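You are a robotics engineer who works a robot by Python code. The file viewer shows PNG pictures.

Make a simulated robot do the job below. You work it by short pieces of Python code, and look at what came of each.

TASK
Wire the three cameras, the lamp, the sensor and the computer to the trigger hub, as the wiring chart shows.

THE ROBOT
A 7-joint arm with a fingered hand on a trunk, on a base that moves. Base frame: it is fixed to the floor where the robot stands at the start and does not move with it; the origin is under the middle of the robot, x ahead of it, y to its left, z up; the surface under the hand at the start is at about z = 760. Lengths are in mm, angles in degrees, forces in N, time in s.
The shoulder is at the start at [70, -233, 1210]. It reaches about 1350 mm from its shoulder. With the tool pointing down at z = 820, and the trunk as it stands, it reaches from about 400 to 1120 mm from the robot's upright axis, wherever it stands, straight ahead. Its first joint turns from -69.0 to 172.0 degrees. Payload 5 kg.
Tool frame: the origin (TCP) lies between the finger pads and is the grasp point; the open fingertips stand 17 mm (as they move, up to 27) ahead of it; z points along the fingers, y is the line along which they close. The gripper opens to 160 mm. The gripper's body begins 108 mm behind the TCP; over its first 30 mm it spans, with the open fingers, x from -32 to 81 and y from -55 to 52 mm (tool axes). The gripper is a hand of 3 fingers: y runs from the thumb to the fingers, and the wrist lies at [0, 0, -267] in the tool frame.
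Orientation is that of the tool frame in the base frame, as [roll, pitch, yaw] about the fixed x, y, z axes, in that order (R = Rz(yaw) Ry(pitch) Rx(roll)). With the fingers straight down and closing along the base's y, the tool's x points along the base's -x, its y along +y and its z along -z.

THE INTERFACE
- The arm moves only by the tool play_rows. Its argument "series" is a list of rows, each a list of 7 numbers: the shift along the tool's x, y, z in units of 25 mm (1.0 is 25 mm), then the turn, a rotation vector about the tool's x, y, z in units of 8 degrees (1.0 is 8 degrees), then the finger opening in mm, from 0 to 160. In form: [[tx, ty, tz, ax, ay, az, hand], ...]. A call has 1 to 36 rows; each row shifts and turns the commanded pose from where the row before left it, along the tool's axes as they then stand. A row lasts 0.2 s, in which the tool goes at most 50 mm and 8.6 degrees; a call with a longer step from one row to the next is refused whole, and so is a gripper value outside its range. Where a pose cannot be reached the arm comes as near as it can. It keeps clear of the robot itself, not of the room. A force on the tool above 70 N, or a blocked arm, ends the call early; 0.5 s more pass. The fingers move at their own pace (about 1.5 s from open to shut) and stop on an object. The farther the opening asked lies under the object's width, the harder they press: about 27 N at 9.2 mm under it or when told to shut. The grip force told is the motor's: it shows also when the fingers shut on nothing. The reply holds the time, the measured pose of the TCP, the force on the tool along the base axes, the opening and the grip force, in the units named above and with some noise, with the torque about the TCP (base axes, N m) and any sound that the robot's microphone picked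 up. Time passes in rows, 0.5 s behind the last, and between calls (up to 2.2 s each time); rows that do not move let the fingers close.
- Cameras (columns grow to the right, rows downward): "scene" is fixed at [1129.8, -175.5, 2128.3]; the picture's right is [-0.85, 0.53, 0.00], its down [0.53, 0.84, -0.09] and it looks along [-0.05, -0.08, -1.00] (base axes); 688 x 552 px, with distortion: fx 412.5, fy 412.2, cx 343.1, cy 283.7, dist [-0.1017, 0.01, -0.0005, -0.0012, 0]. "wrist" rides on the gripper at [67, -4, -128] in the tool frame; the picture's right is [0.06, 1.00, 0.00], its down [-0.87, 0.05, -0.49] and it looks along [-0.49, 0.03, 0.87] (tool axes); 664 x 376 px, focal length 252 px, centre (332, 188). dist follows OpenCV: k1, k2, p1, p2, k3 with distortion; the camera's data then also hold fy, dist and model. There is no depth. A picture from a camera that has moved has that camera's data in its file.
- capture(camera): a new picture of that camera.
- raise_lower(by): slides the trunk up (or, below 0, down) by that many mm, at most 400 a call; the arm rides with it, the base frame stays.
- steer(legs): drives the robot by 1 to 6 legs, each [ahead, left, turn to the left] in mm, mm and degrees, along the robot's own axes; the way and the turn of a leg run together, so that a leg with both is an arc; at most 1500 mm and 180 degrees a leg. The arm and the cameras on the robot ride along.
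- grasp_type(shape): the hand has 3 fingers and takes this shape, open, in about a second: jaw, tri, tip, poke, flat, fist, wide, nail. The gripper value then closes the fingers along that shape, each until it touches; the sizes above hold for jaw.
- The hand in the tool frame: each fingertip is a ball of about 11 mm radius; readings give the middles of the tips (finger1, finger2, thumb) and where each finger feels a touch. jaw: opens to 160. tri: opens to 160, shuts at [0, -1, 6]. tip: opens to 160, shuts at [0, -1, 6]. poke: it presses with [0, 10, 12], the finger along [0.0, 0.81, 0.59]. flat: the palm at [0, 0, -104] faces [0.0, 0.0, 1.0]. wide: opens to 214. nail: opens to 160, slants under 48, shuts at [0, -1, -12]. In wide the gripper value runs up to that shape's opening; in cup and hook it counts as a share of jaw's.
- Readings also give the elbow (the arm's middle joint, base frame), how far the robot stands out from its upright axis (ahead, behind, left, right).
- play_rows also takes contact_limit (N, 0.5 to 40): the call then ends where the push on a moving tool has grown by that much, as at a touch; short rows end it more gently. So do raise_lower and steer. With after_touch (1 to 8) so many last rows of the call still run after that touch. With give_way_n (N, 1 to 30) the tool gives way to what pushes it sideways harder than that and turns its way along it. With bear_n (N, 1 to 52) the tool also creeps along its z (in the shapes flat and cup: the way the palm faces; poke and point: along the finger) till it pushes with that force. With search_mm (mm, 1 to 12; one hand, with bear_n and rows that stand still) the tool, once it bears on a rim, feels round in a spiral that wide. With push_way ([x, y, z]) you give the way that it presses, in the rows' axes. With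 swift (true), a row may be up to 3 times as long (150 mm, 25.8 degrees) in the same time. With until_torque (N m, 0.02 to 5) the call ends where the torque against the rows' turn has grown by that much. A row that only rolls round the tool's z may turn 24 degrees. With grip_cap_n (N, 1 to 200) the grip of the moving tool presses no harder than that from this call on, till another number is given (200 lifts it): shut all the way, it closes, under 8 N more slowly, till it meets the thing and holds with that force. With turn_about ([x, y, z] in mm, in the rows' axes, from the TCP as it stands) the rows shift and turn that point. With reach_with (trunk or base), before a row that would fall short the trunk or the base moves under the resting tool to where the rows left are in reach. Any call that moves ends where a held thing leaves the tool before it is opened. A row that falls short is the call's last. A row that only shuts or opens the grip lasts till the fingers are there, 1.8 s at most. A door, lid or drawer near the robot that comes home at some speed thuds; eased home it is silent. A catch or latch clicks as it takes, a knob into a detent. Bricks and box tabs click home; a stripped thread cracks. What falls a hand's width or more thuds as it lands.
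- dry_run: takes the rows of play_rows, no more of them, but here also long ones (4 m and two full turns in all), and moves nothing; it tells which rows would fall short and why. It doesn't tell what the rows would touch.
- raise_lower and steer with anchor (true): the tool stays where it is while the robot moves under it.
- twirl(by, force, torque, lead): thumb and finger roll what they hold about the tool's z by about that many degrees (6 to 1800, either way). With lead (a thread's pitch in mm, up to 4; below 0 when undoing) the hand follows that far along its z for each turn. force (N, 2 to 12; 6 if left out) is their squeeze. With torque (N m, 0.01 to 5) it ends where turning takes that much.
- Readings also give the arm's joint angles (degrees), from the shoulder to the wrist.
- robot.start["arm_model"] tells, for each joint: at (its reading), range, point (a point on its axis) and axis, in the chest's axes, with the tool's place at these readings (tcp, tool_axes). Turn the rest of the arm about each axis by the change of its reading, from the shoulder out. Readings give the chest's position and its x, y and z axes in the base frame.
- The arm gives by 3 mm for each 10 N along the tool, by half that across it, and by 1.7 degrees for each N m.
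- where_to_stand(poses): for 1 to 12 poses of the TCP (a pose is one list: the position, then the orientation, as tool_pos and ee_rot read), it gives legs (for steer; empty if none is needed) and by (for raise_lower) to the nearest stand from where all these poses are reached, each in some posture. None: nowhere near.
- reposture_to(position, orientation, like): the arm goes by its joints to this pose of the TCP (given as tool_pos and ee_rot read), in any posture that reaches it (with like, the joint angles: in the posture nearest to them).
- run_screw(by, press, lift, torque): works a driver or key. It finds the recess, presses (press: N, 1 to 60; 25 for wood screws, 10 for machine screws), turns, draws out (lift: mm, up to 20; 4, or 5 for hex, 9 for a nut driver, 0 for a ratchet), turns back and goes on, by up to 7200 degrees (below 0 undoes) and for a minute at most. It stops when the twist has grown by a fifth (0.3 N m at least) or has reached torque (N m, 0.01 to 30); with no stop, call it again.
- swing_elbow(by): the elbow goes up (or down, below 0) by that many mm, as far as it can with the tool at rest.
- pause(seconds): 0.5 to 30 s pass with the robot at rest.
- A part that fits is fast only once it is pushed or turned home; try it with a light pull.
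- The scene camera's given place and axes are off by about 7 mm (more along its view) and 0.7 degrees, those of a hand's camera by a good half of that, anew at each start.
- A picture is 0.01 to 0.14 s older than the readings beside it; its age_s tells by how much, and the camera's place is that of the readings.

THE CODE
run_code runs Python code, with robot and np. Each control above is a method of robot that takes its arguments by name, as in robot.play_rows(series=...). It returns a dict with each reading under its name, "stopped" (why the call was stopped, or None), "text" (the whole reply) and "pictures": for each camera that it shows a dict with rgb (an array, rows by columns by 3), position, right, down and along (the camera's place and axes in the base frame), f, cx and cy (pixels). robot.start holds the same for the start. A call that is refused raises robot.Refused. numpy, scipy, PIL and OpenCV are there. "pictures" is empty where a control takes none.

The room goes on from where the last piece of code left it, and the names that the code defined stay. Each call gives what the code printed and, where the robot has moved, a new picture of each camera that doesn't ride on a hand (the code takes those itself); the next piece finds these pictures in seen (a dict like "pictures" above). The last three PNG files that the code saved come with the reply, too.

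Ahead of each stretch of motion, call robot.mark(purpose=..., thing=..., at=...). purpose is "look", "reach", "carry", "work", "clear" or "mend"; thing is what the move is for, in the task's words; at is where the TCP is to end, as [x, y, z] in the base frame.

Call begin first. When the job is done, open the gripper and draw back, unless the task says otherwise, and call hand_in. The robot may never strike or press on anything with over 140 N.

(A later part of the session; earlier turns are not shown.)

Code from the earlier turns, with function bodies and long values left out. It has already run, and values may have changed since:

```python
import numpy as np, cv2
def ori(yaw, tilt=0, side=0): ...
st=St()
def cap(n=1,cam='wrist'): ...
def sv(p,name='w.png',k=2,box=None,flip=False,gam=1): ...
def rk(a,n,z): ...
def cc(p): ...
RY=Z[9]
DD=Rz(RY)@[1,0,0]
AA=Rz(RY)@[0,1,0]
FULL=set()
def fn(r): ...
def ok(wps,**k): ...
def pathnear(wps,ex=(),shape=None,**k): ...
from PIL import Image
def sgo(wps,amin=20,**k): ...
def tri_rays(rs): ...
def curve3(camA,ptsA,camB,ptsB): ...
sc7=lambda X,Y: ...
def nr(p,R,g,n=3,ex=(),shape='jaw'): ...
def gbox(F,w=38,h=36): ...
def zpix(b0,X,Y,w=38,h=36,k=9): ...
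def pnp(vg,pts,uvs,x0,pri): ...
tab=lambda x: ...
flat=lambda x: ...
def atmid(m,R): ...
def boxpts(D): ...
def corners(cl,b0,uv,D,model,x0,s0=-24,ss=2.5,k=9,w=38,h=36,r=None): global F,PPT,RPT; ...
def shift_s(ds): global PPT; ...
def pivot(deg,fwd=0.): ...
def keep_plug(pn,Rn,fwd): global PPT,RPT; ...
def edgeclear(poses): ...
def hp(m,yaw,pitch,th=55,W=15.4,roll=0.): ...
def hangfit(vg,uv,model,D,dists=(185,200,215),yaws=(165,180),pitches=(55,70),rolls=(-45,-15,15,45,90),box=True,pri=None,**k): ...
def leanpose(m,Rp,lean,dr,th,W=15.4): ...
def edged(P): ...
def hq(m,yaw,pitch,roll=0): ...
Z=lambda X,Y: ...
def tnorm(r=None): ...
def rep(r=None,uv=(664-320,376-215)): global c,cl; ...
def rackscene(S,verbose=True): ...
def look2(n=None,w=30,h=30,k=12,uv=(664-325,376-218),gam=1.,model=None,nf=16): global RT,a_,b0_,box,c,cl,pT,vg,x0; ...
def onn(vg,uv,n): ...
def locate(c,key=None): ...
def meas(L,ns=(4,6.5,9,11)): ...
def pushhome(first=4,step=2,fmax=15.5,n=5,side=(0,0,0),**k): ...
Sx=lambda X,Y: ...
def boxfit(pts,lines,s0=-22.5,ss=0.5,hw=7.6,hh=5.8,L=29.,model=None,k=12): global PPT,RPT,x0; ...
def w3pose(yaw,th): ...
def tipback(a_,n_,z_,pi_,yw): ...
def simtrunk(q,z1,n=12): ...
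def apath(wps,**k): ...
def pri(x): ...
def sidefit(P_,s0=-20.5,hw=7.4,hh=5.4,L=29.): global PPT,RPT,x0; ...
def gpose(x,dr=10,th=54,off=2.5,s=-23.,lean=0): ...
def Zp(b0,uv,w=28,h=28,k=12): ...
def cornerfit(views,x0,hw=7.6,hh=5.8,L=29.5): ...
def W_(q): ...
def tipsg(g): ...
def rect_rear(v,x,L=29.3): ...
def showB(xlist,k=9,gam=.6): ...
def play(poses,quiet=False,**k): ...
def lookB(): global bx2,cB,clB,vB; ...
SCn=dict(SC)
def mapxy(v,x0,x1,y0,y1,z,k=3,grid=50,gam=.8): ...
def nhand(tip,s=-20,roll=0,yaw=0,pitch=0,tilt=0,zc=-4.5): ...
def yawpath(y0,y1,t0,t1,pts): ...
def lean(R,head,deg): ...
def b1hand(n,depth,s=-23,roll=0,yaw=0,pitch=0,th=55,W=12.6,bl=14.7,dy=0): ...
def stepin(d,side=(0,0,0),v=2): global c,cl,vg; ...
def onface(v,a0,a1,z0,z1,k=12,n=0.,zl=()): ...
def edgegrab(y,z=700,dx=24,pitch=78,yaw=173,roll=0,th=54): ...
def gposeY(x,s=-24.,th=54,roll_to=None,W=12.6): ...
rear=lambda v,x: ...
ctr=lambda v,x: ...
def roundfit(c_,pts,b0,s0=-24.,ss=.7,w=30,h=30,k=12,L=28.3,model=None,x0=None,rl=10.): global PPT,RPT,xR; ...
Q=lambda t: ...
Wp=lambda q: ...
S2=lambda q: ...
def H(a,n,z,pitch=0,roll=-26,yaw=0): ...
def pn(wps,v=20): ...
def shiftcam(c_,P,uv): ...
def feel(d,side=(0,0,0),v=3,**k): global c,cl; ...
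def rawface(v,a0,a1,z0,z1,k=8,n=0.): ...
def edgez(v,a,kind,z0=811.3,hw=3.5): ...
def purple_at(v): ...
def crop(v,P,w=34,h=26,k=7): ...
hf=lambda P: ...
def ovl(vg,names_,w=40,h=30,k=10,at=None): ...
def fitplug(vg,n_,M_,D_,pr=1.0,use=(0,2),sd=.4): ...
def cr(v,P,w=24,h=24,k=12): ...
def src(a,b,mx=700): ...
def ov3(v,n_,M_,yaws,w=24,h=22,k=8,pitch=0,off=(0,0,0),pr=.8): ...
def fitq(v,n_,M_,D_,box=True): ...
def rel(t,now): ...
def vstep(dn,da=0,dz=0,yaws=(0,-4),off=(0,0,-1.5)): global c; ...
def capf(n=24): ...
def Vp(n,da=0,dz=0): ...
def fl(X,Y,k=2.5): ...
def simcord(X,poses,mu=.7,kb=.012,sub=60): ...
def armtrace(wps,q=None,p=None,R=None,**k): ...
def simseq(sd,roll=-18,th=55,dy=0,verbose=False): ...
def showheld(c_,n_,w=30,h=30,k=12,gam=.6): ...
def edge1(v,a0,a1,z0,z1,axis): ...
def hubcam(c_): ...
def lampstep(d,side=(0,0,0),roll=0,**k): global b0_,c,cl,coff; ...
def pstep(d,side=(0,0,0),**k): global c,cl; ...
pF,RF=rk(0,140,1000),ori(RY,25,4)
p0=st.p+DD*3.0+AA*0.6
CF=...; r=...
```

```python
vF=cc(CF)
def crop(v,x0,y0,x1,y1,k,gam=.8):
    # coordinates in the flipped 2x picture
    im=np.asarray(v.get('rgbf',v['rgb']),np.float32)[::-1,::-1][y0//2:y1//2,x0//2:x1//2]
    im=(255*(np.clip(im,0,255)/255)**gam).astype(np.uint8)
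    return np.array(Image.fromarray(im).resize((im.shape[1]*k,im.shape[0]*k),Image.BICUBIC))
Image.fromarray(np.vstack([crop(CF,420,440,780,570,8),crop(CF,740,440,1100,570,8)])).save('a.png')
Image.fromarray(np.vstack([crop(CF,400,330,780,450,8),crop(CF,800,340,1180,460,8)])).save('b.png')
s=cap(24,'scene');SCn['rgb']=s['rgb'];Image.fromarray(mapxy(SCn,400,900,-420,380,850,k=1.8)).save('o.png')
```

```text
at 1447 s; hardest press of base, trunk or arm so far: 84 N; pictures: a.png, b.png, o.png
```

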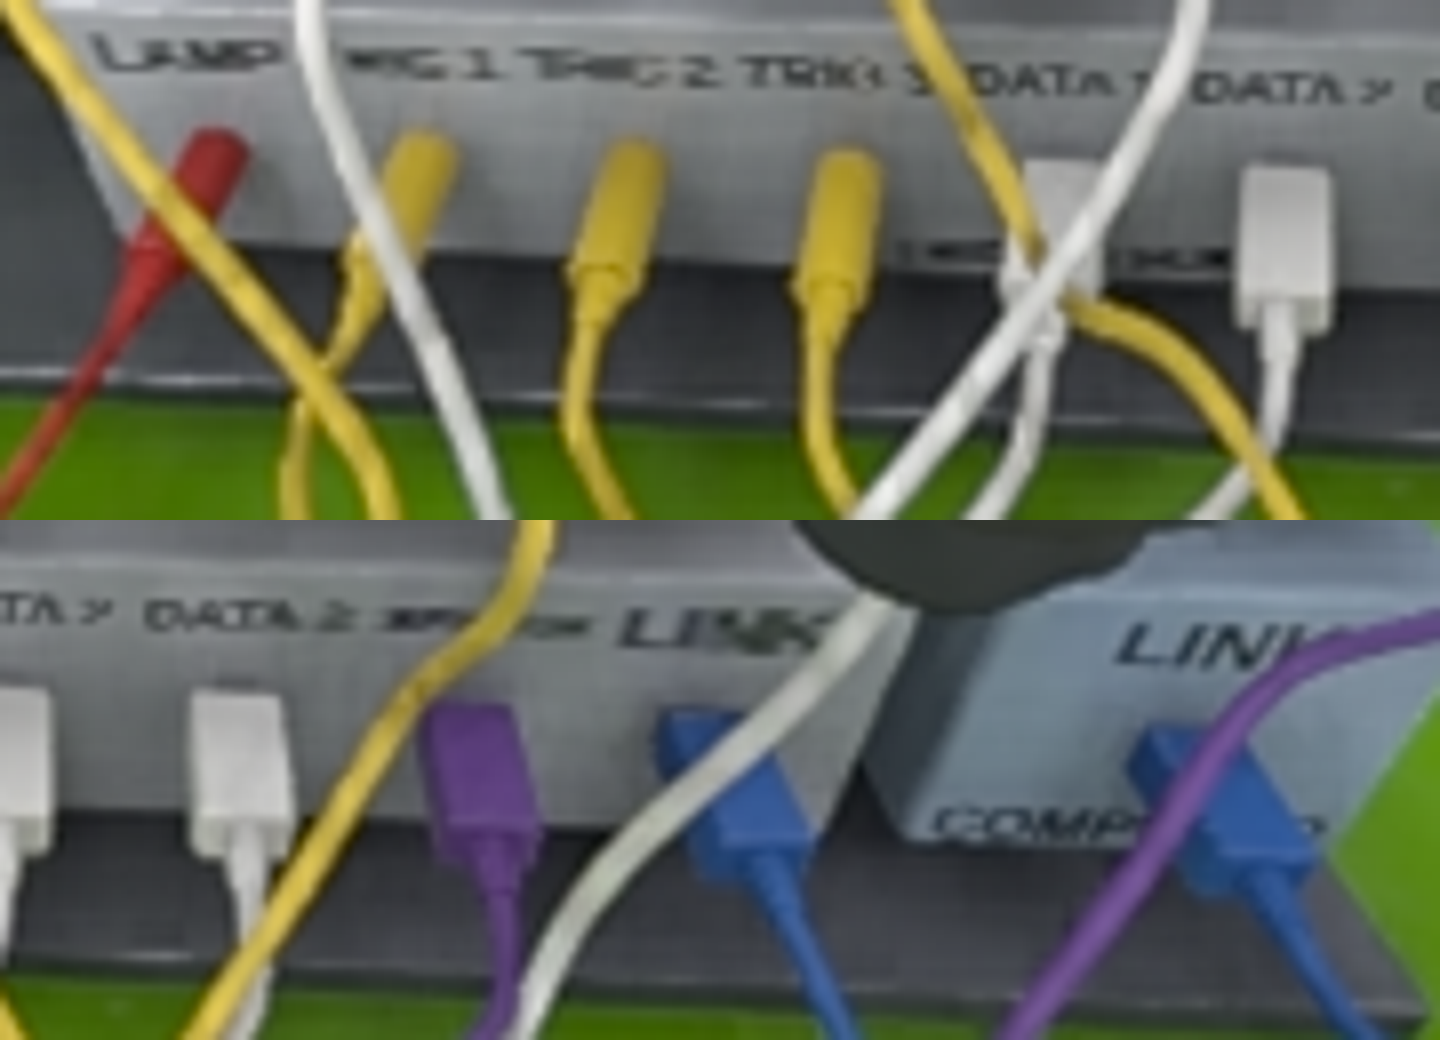

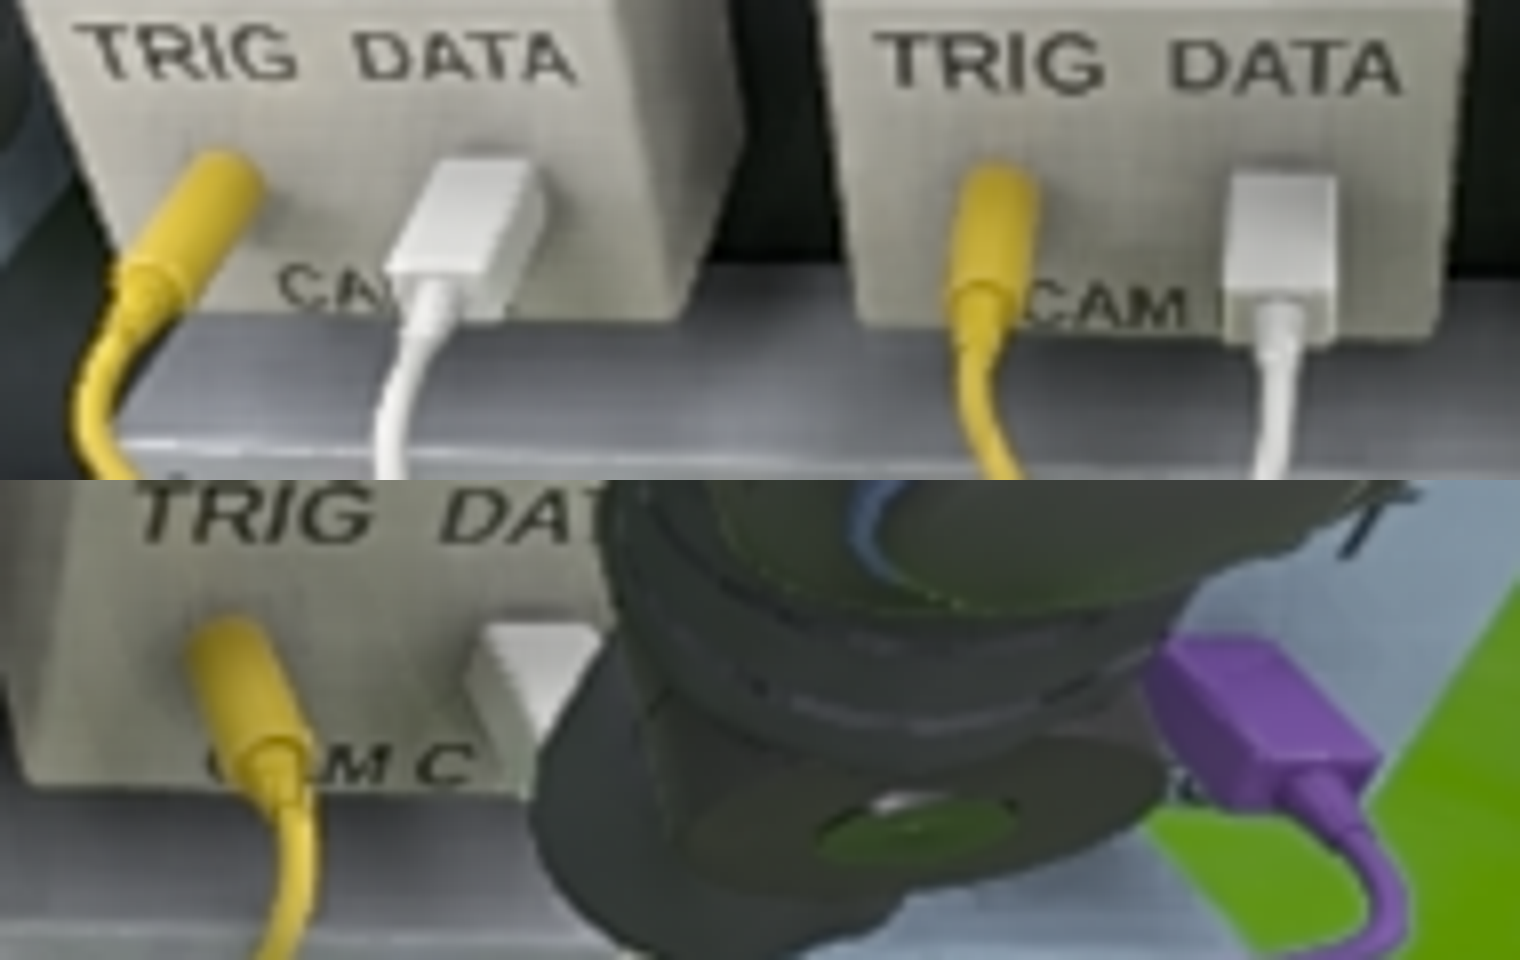

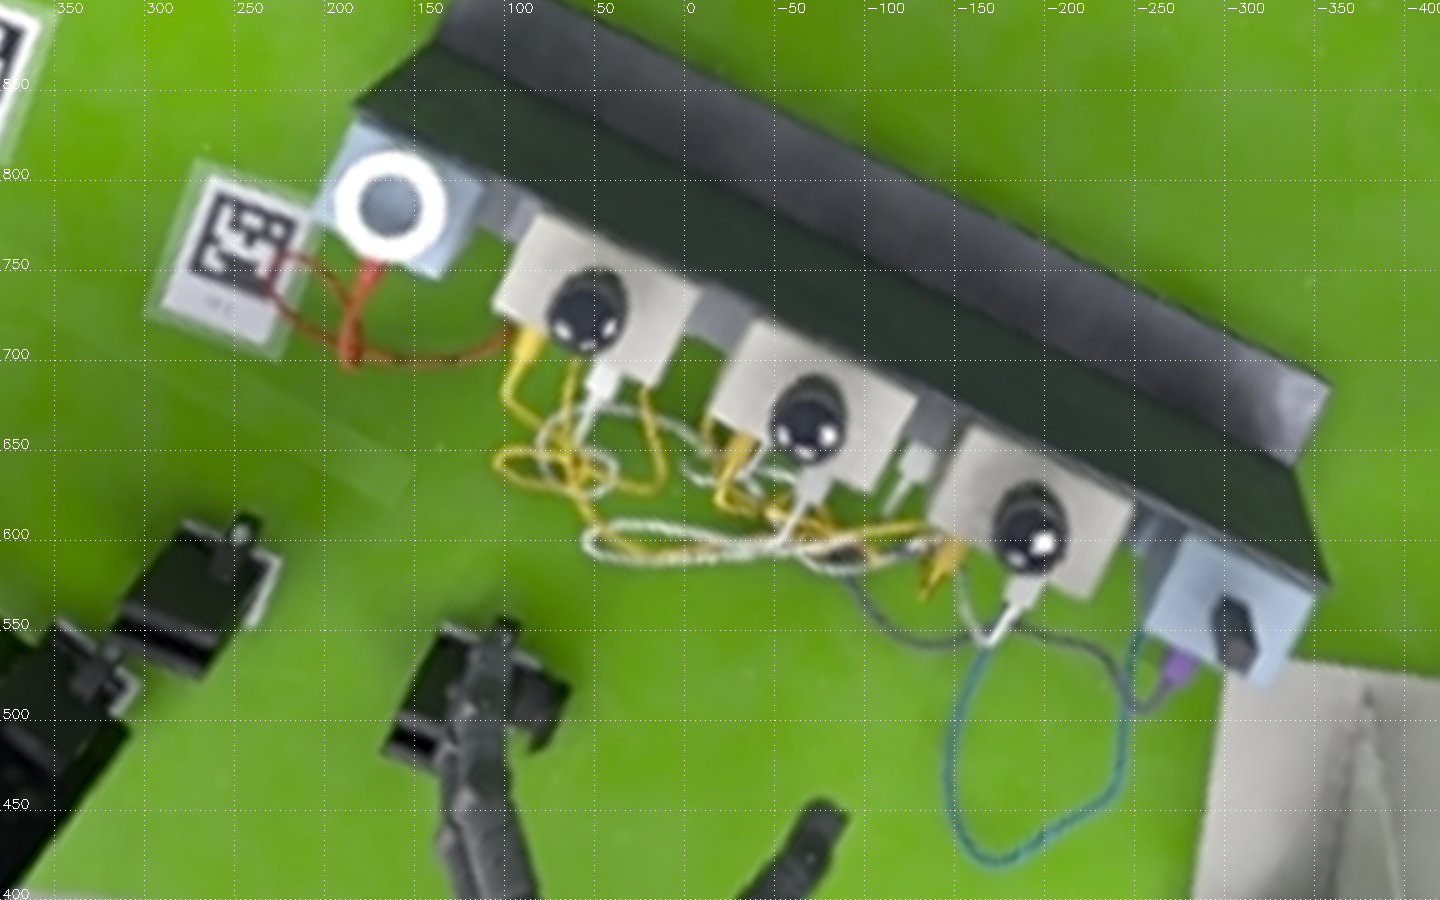

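```python
s0=robot.start['pictures']['scene']['rgb'];s1=SCn['rgb']
A=np.asarray(s0,np.float32);B=np.asarray(s1,np.float32)
mix=np.stack([A.mean(2),B.mean(2),B.mean(2)],2).astype(np.uint8)
Image.fromarray(np.hstack([s0[:460,330:688],np.asarray(s1,np.uint8)[:460,330:688],mix[:460,330:688]])).resize((358*3*3//2+1,690),Image.LANCZOS).save('a.png')
Image.fromarray(mix).resize((1376,1104),Image.LANCZOS).save('b.png')
# seat check of the hub row: front edge heights on the face plane
Image.fromarray(onface(vF,180,-290,790,835,k=3.2,zl=(811.3,))).save('o.png')
```

```text
at 1447 s; hardest press of base, trunk or arm so far: 84 N; pictures: a.png, b.png, o.png
```

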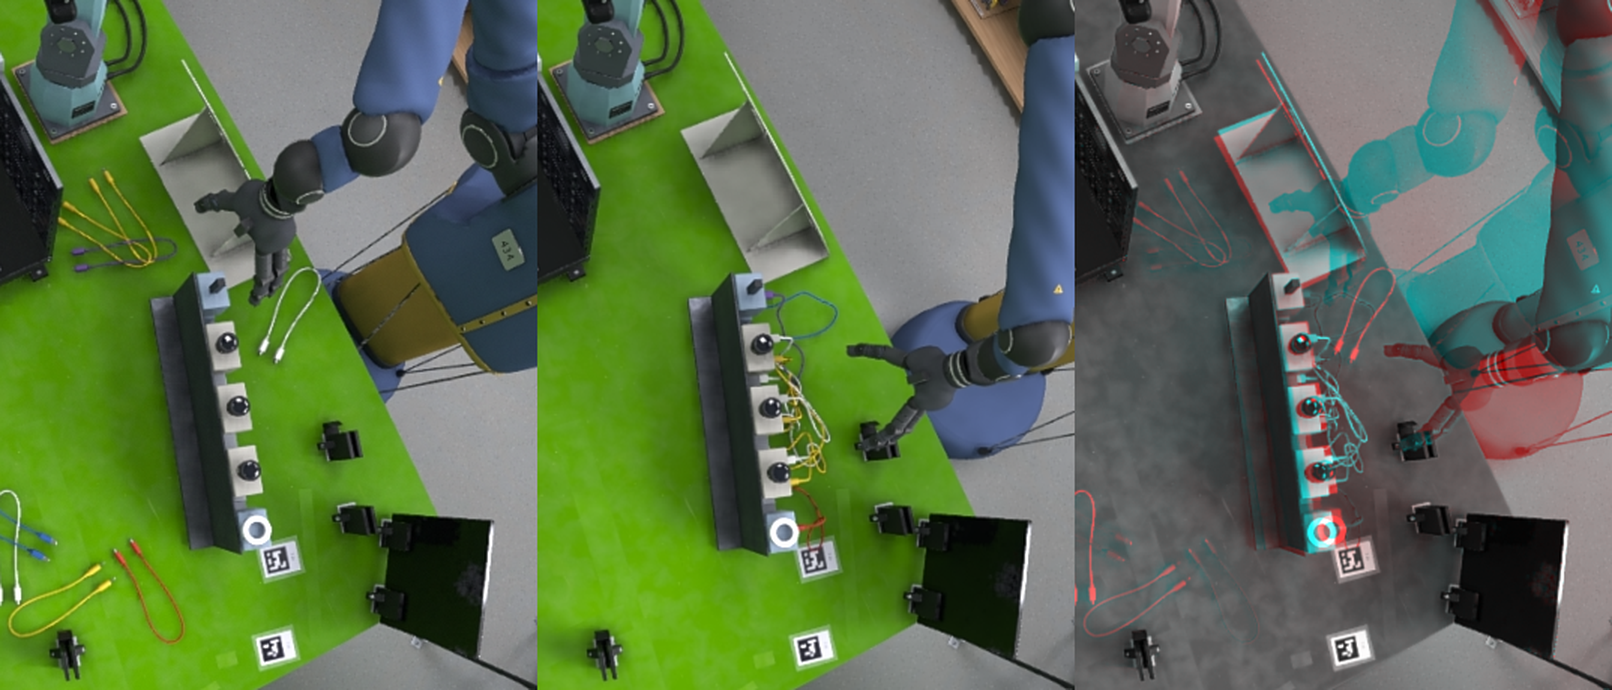

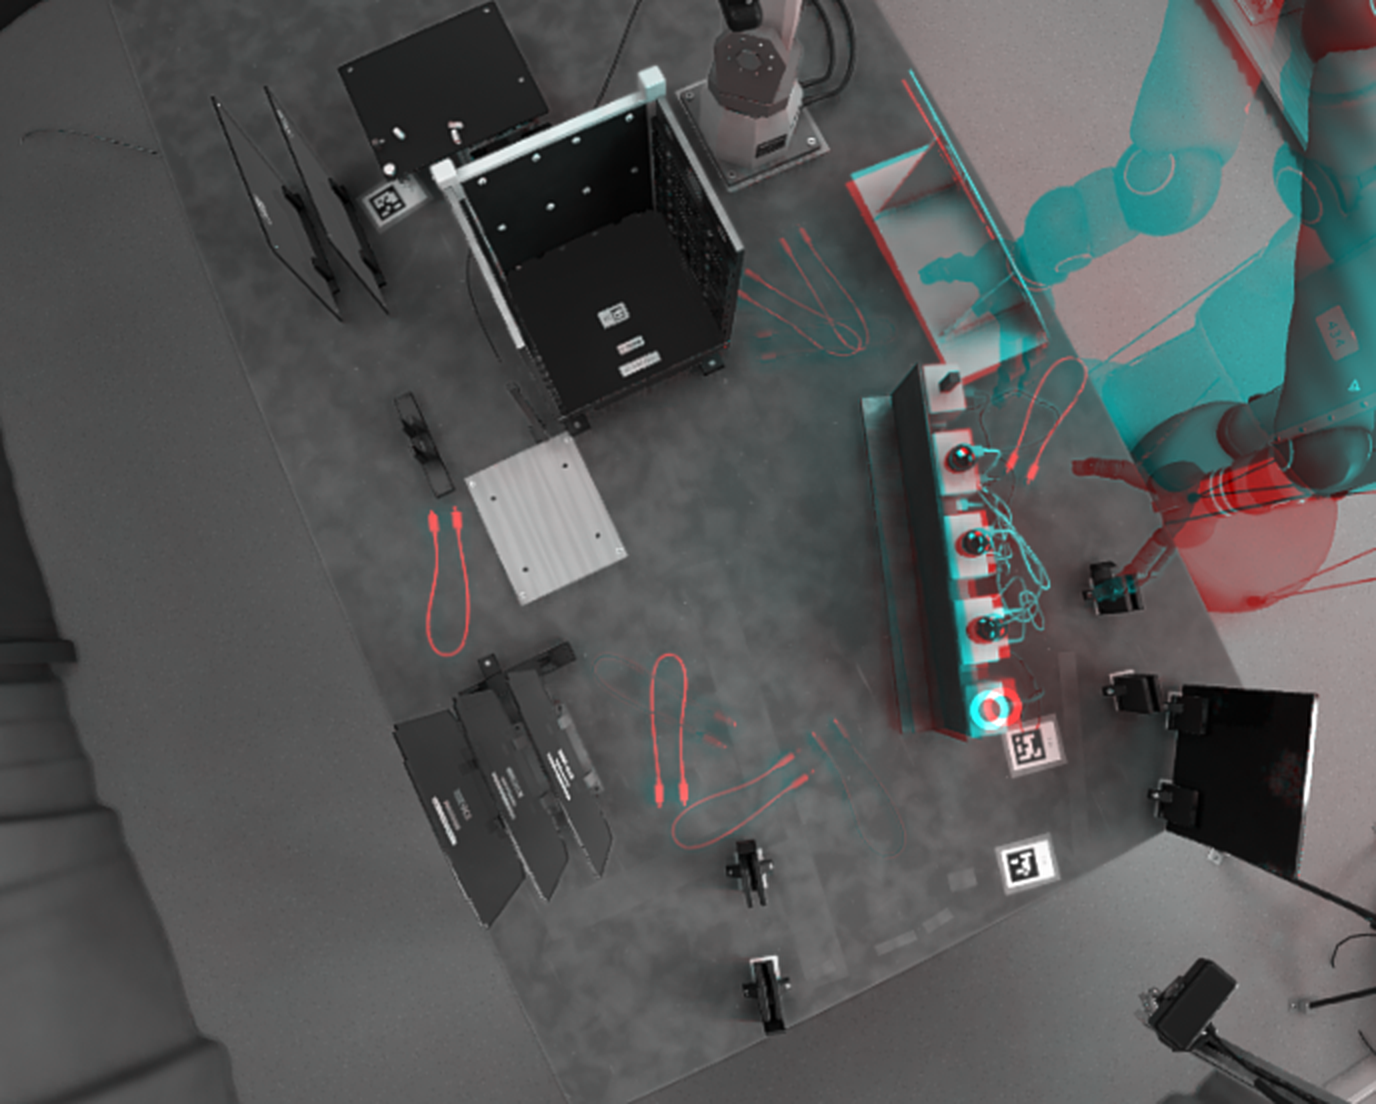

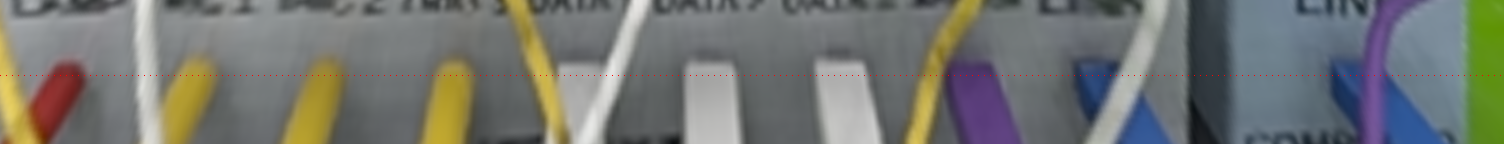

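Request:
hand_in()

```text
Handed in.
```

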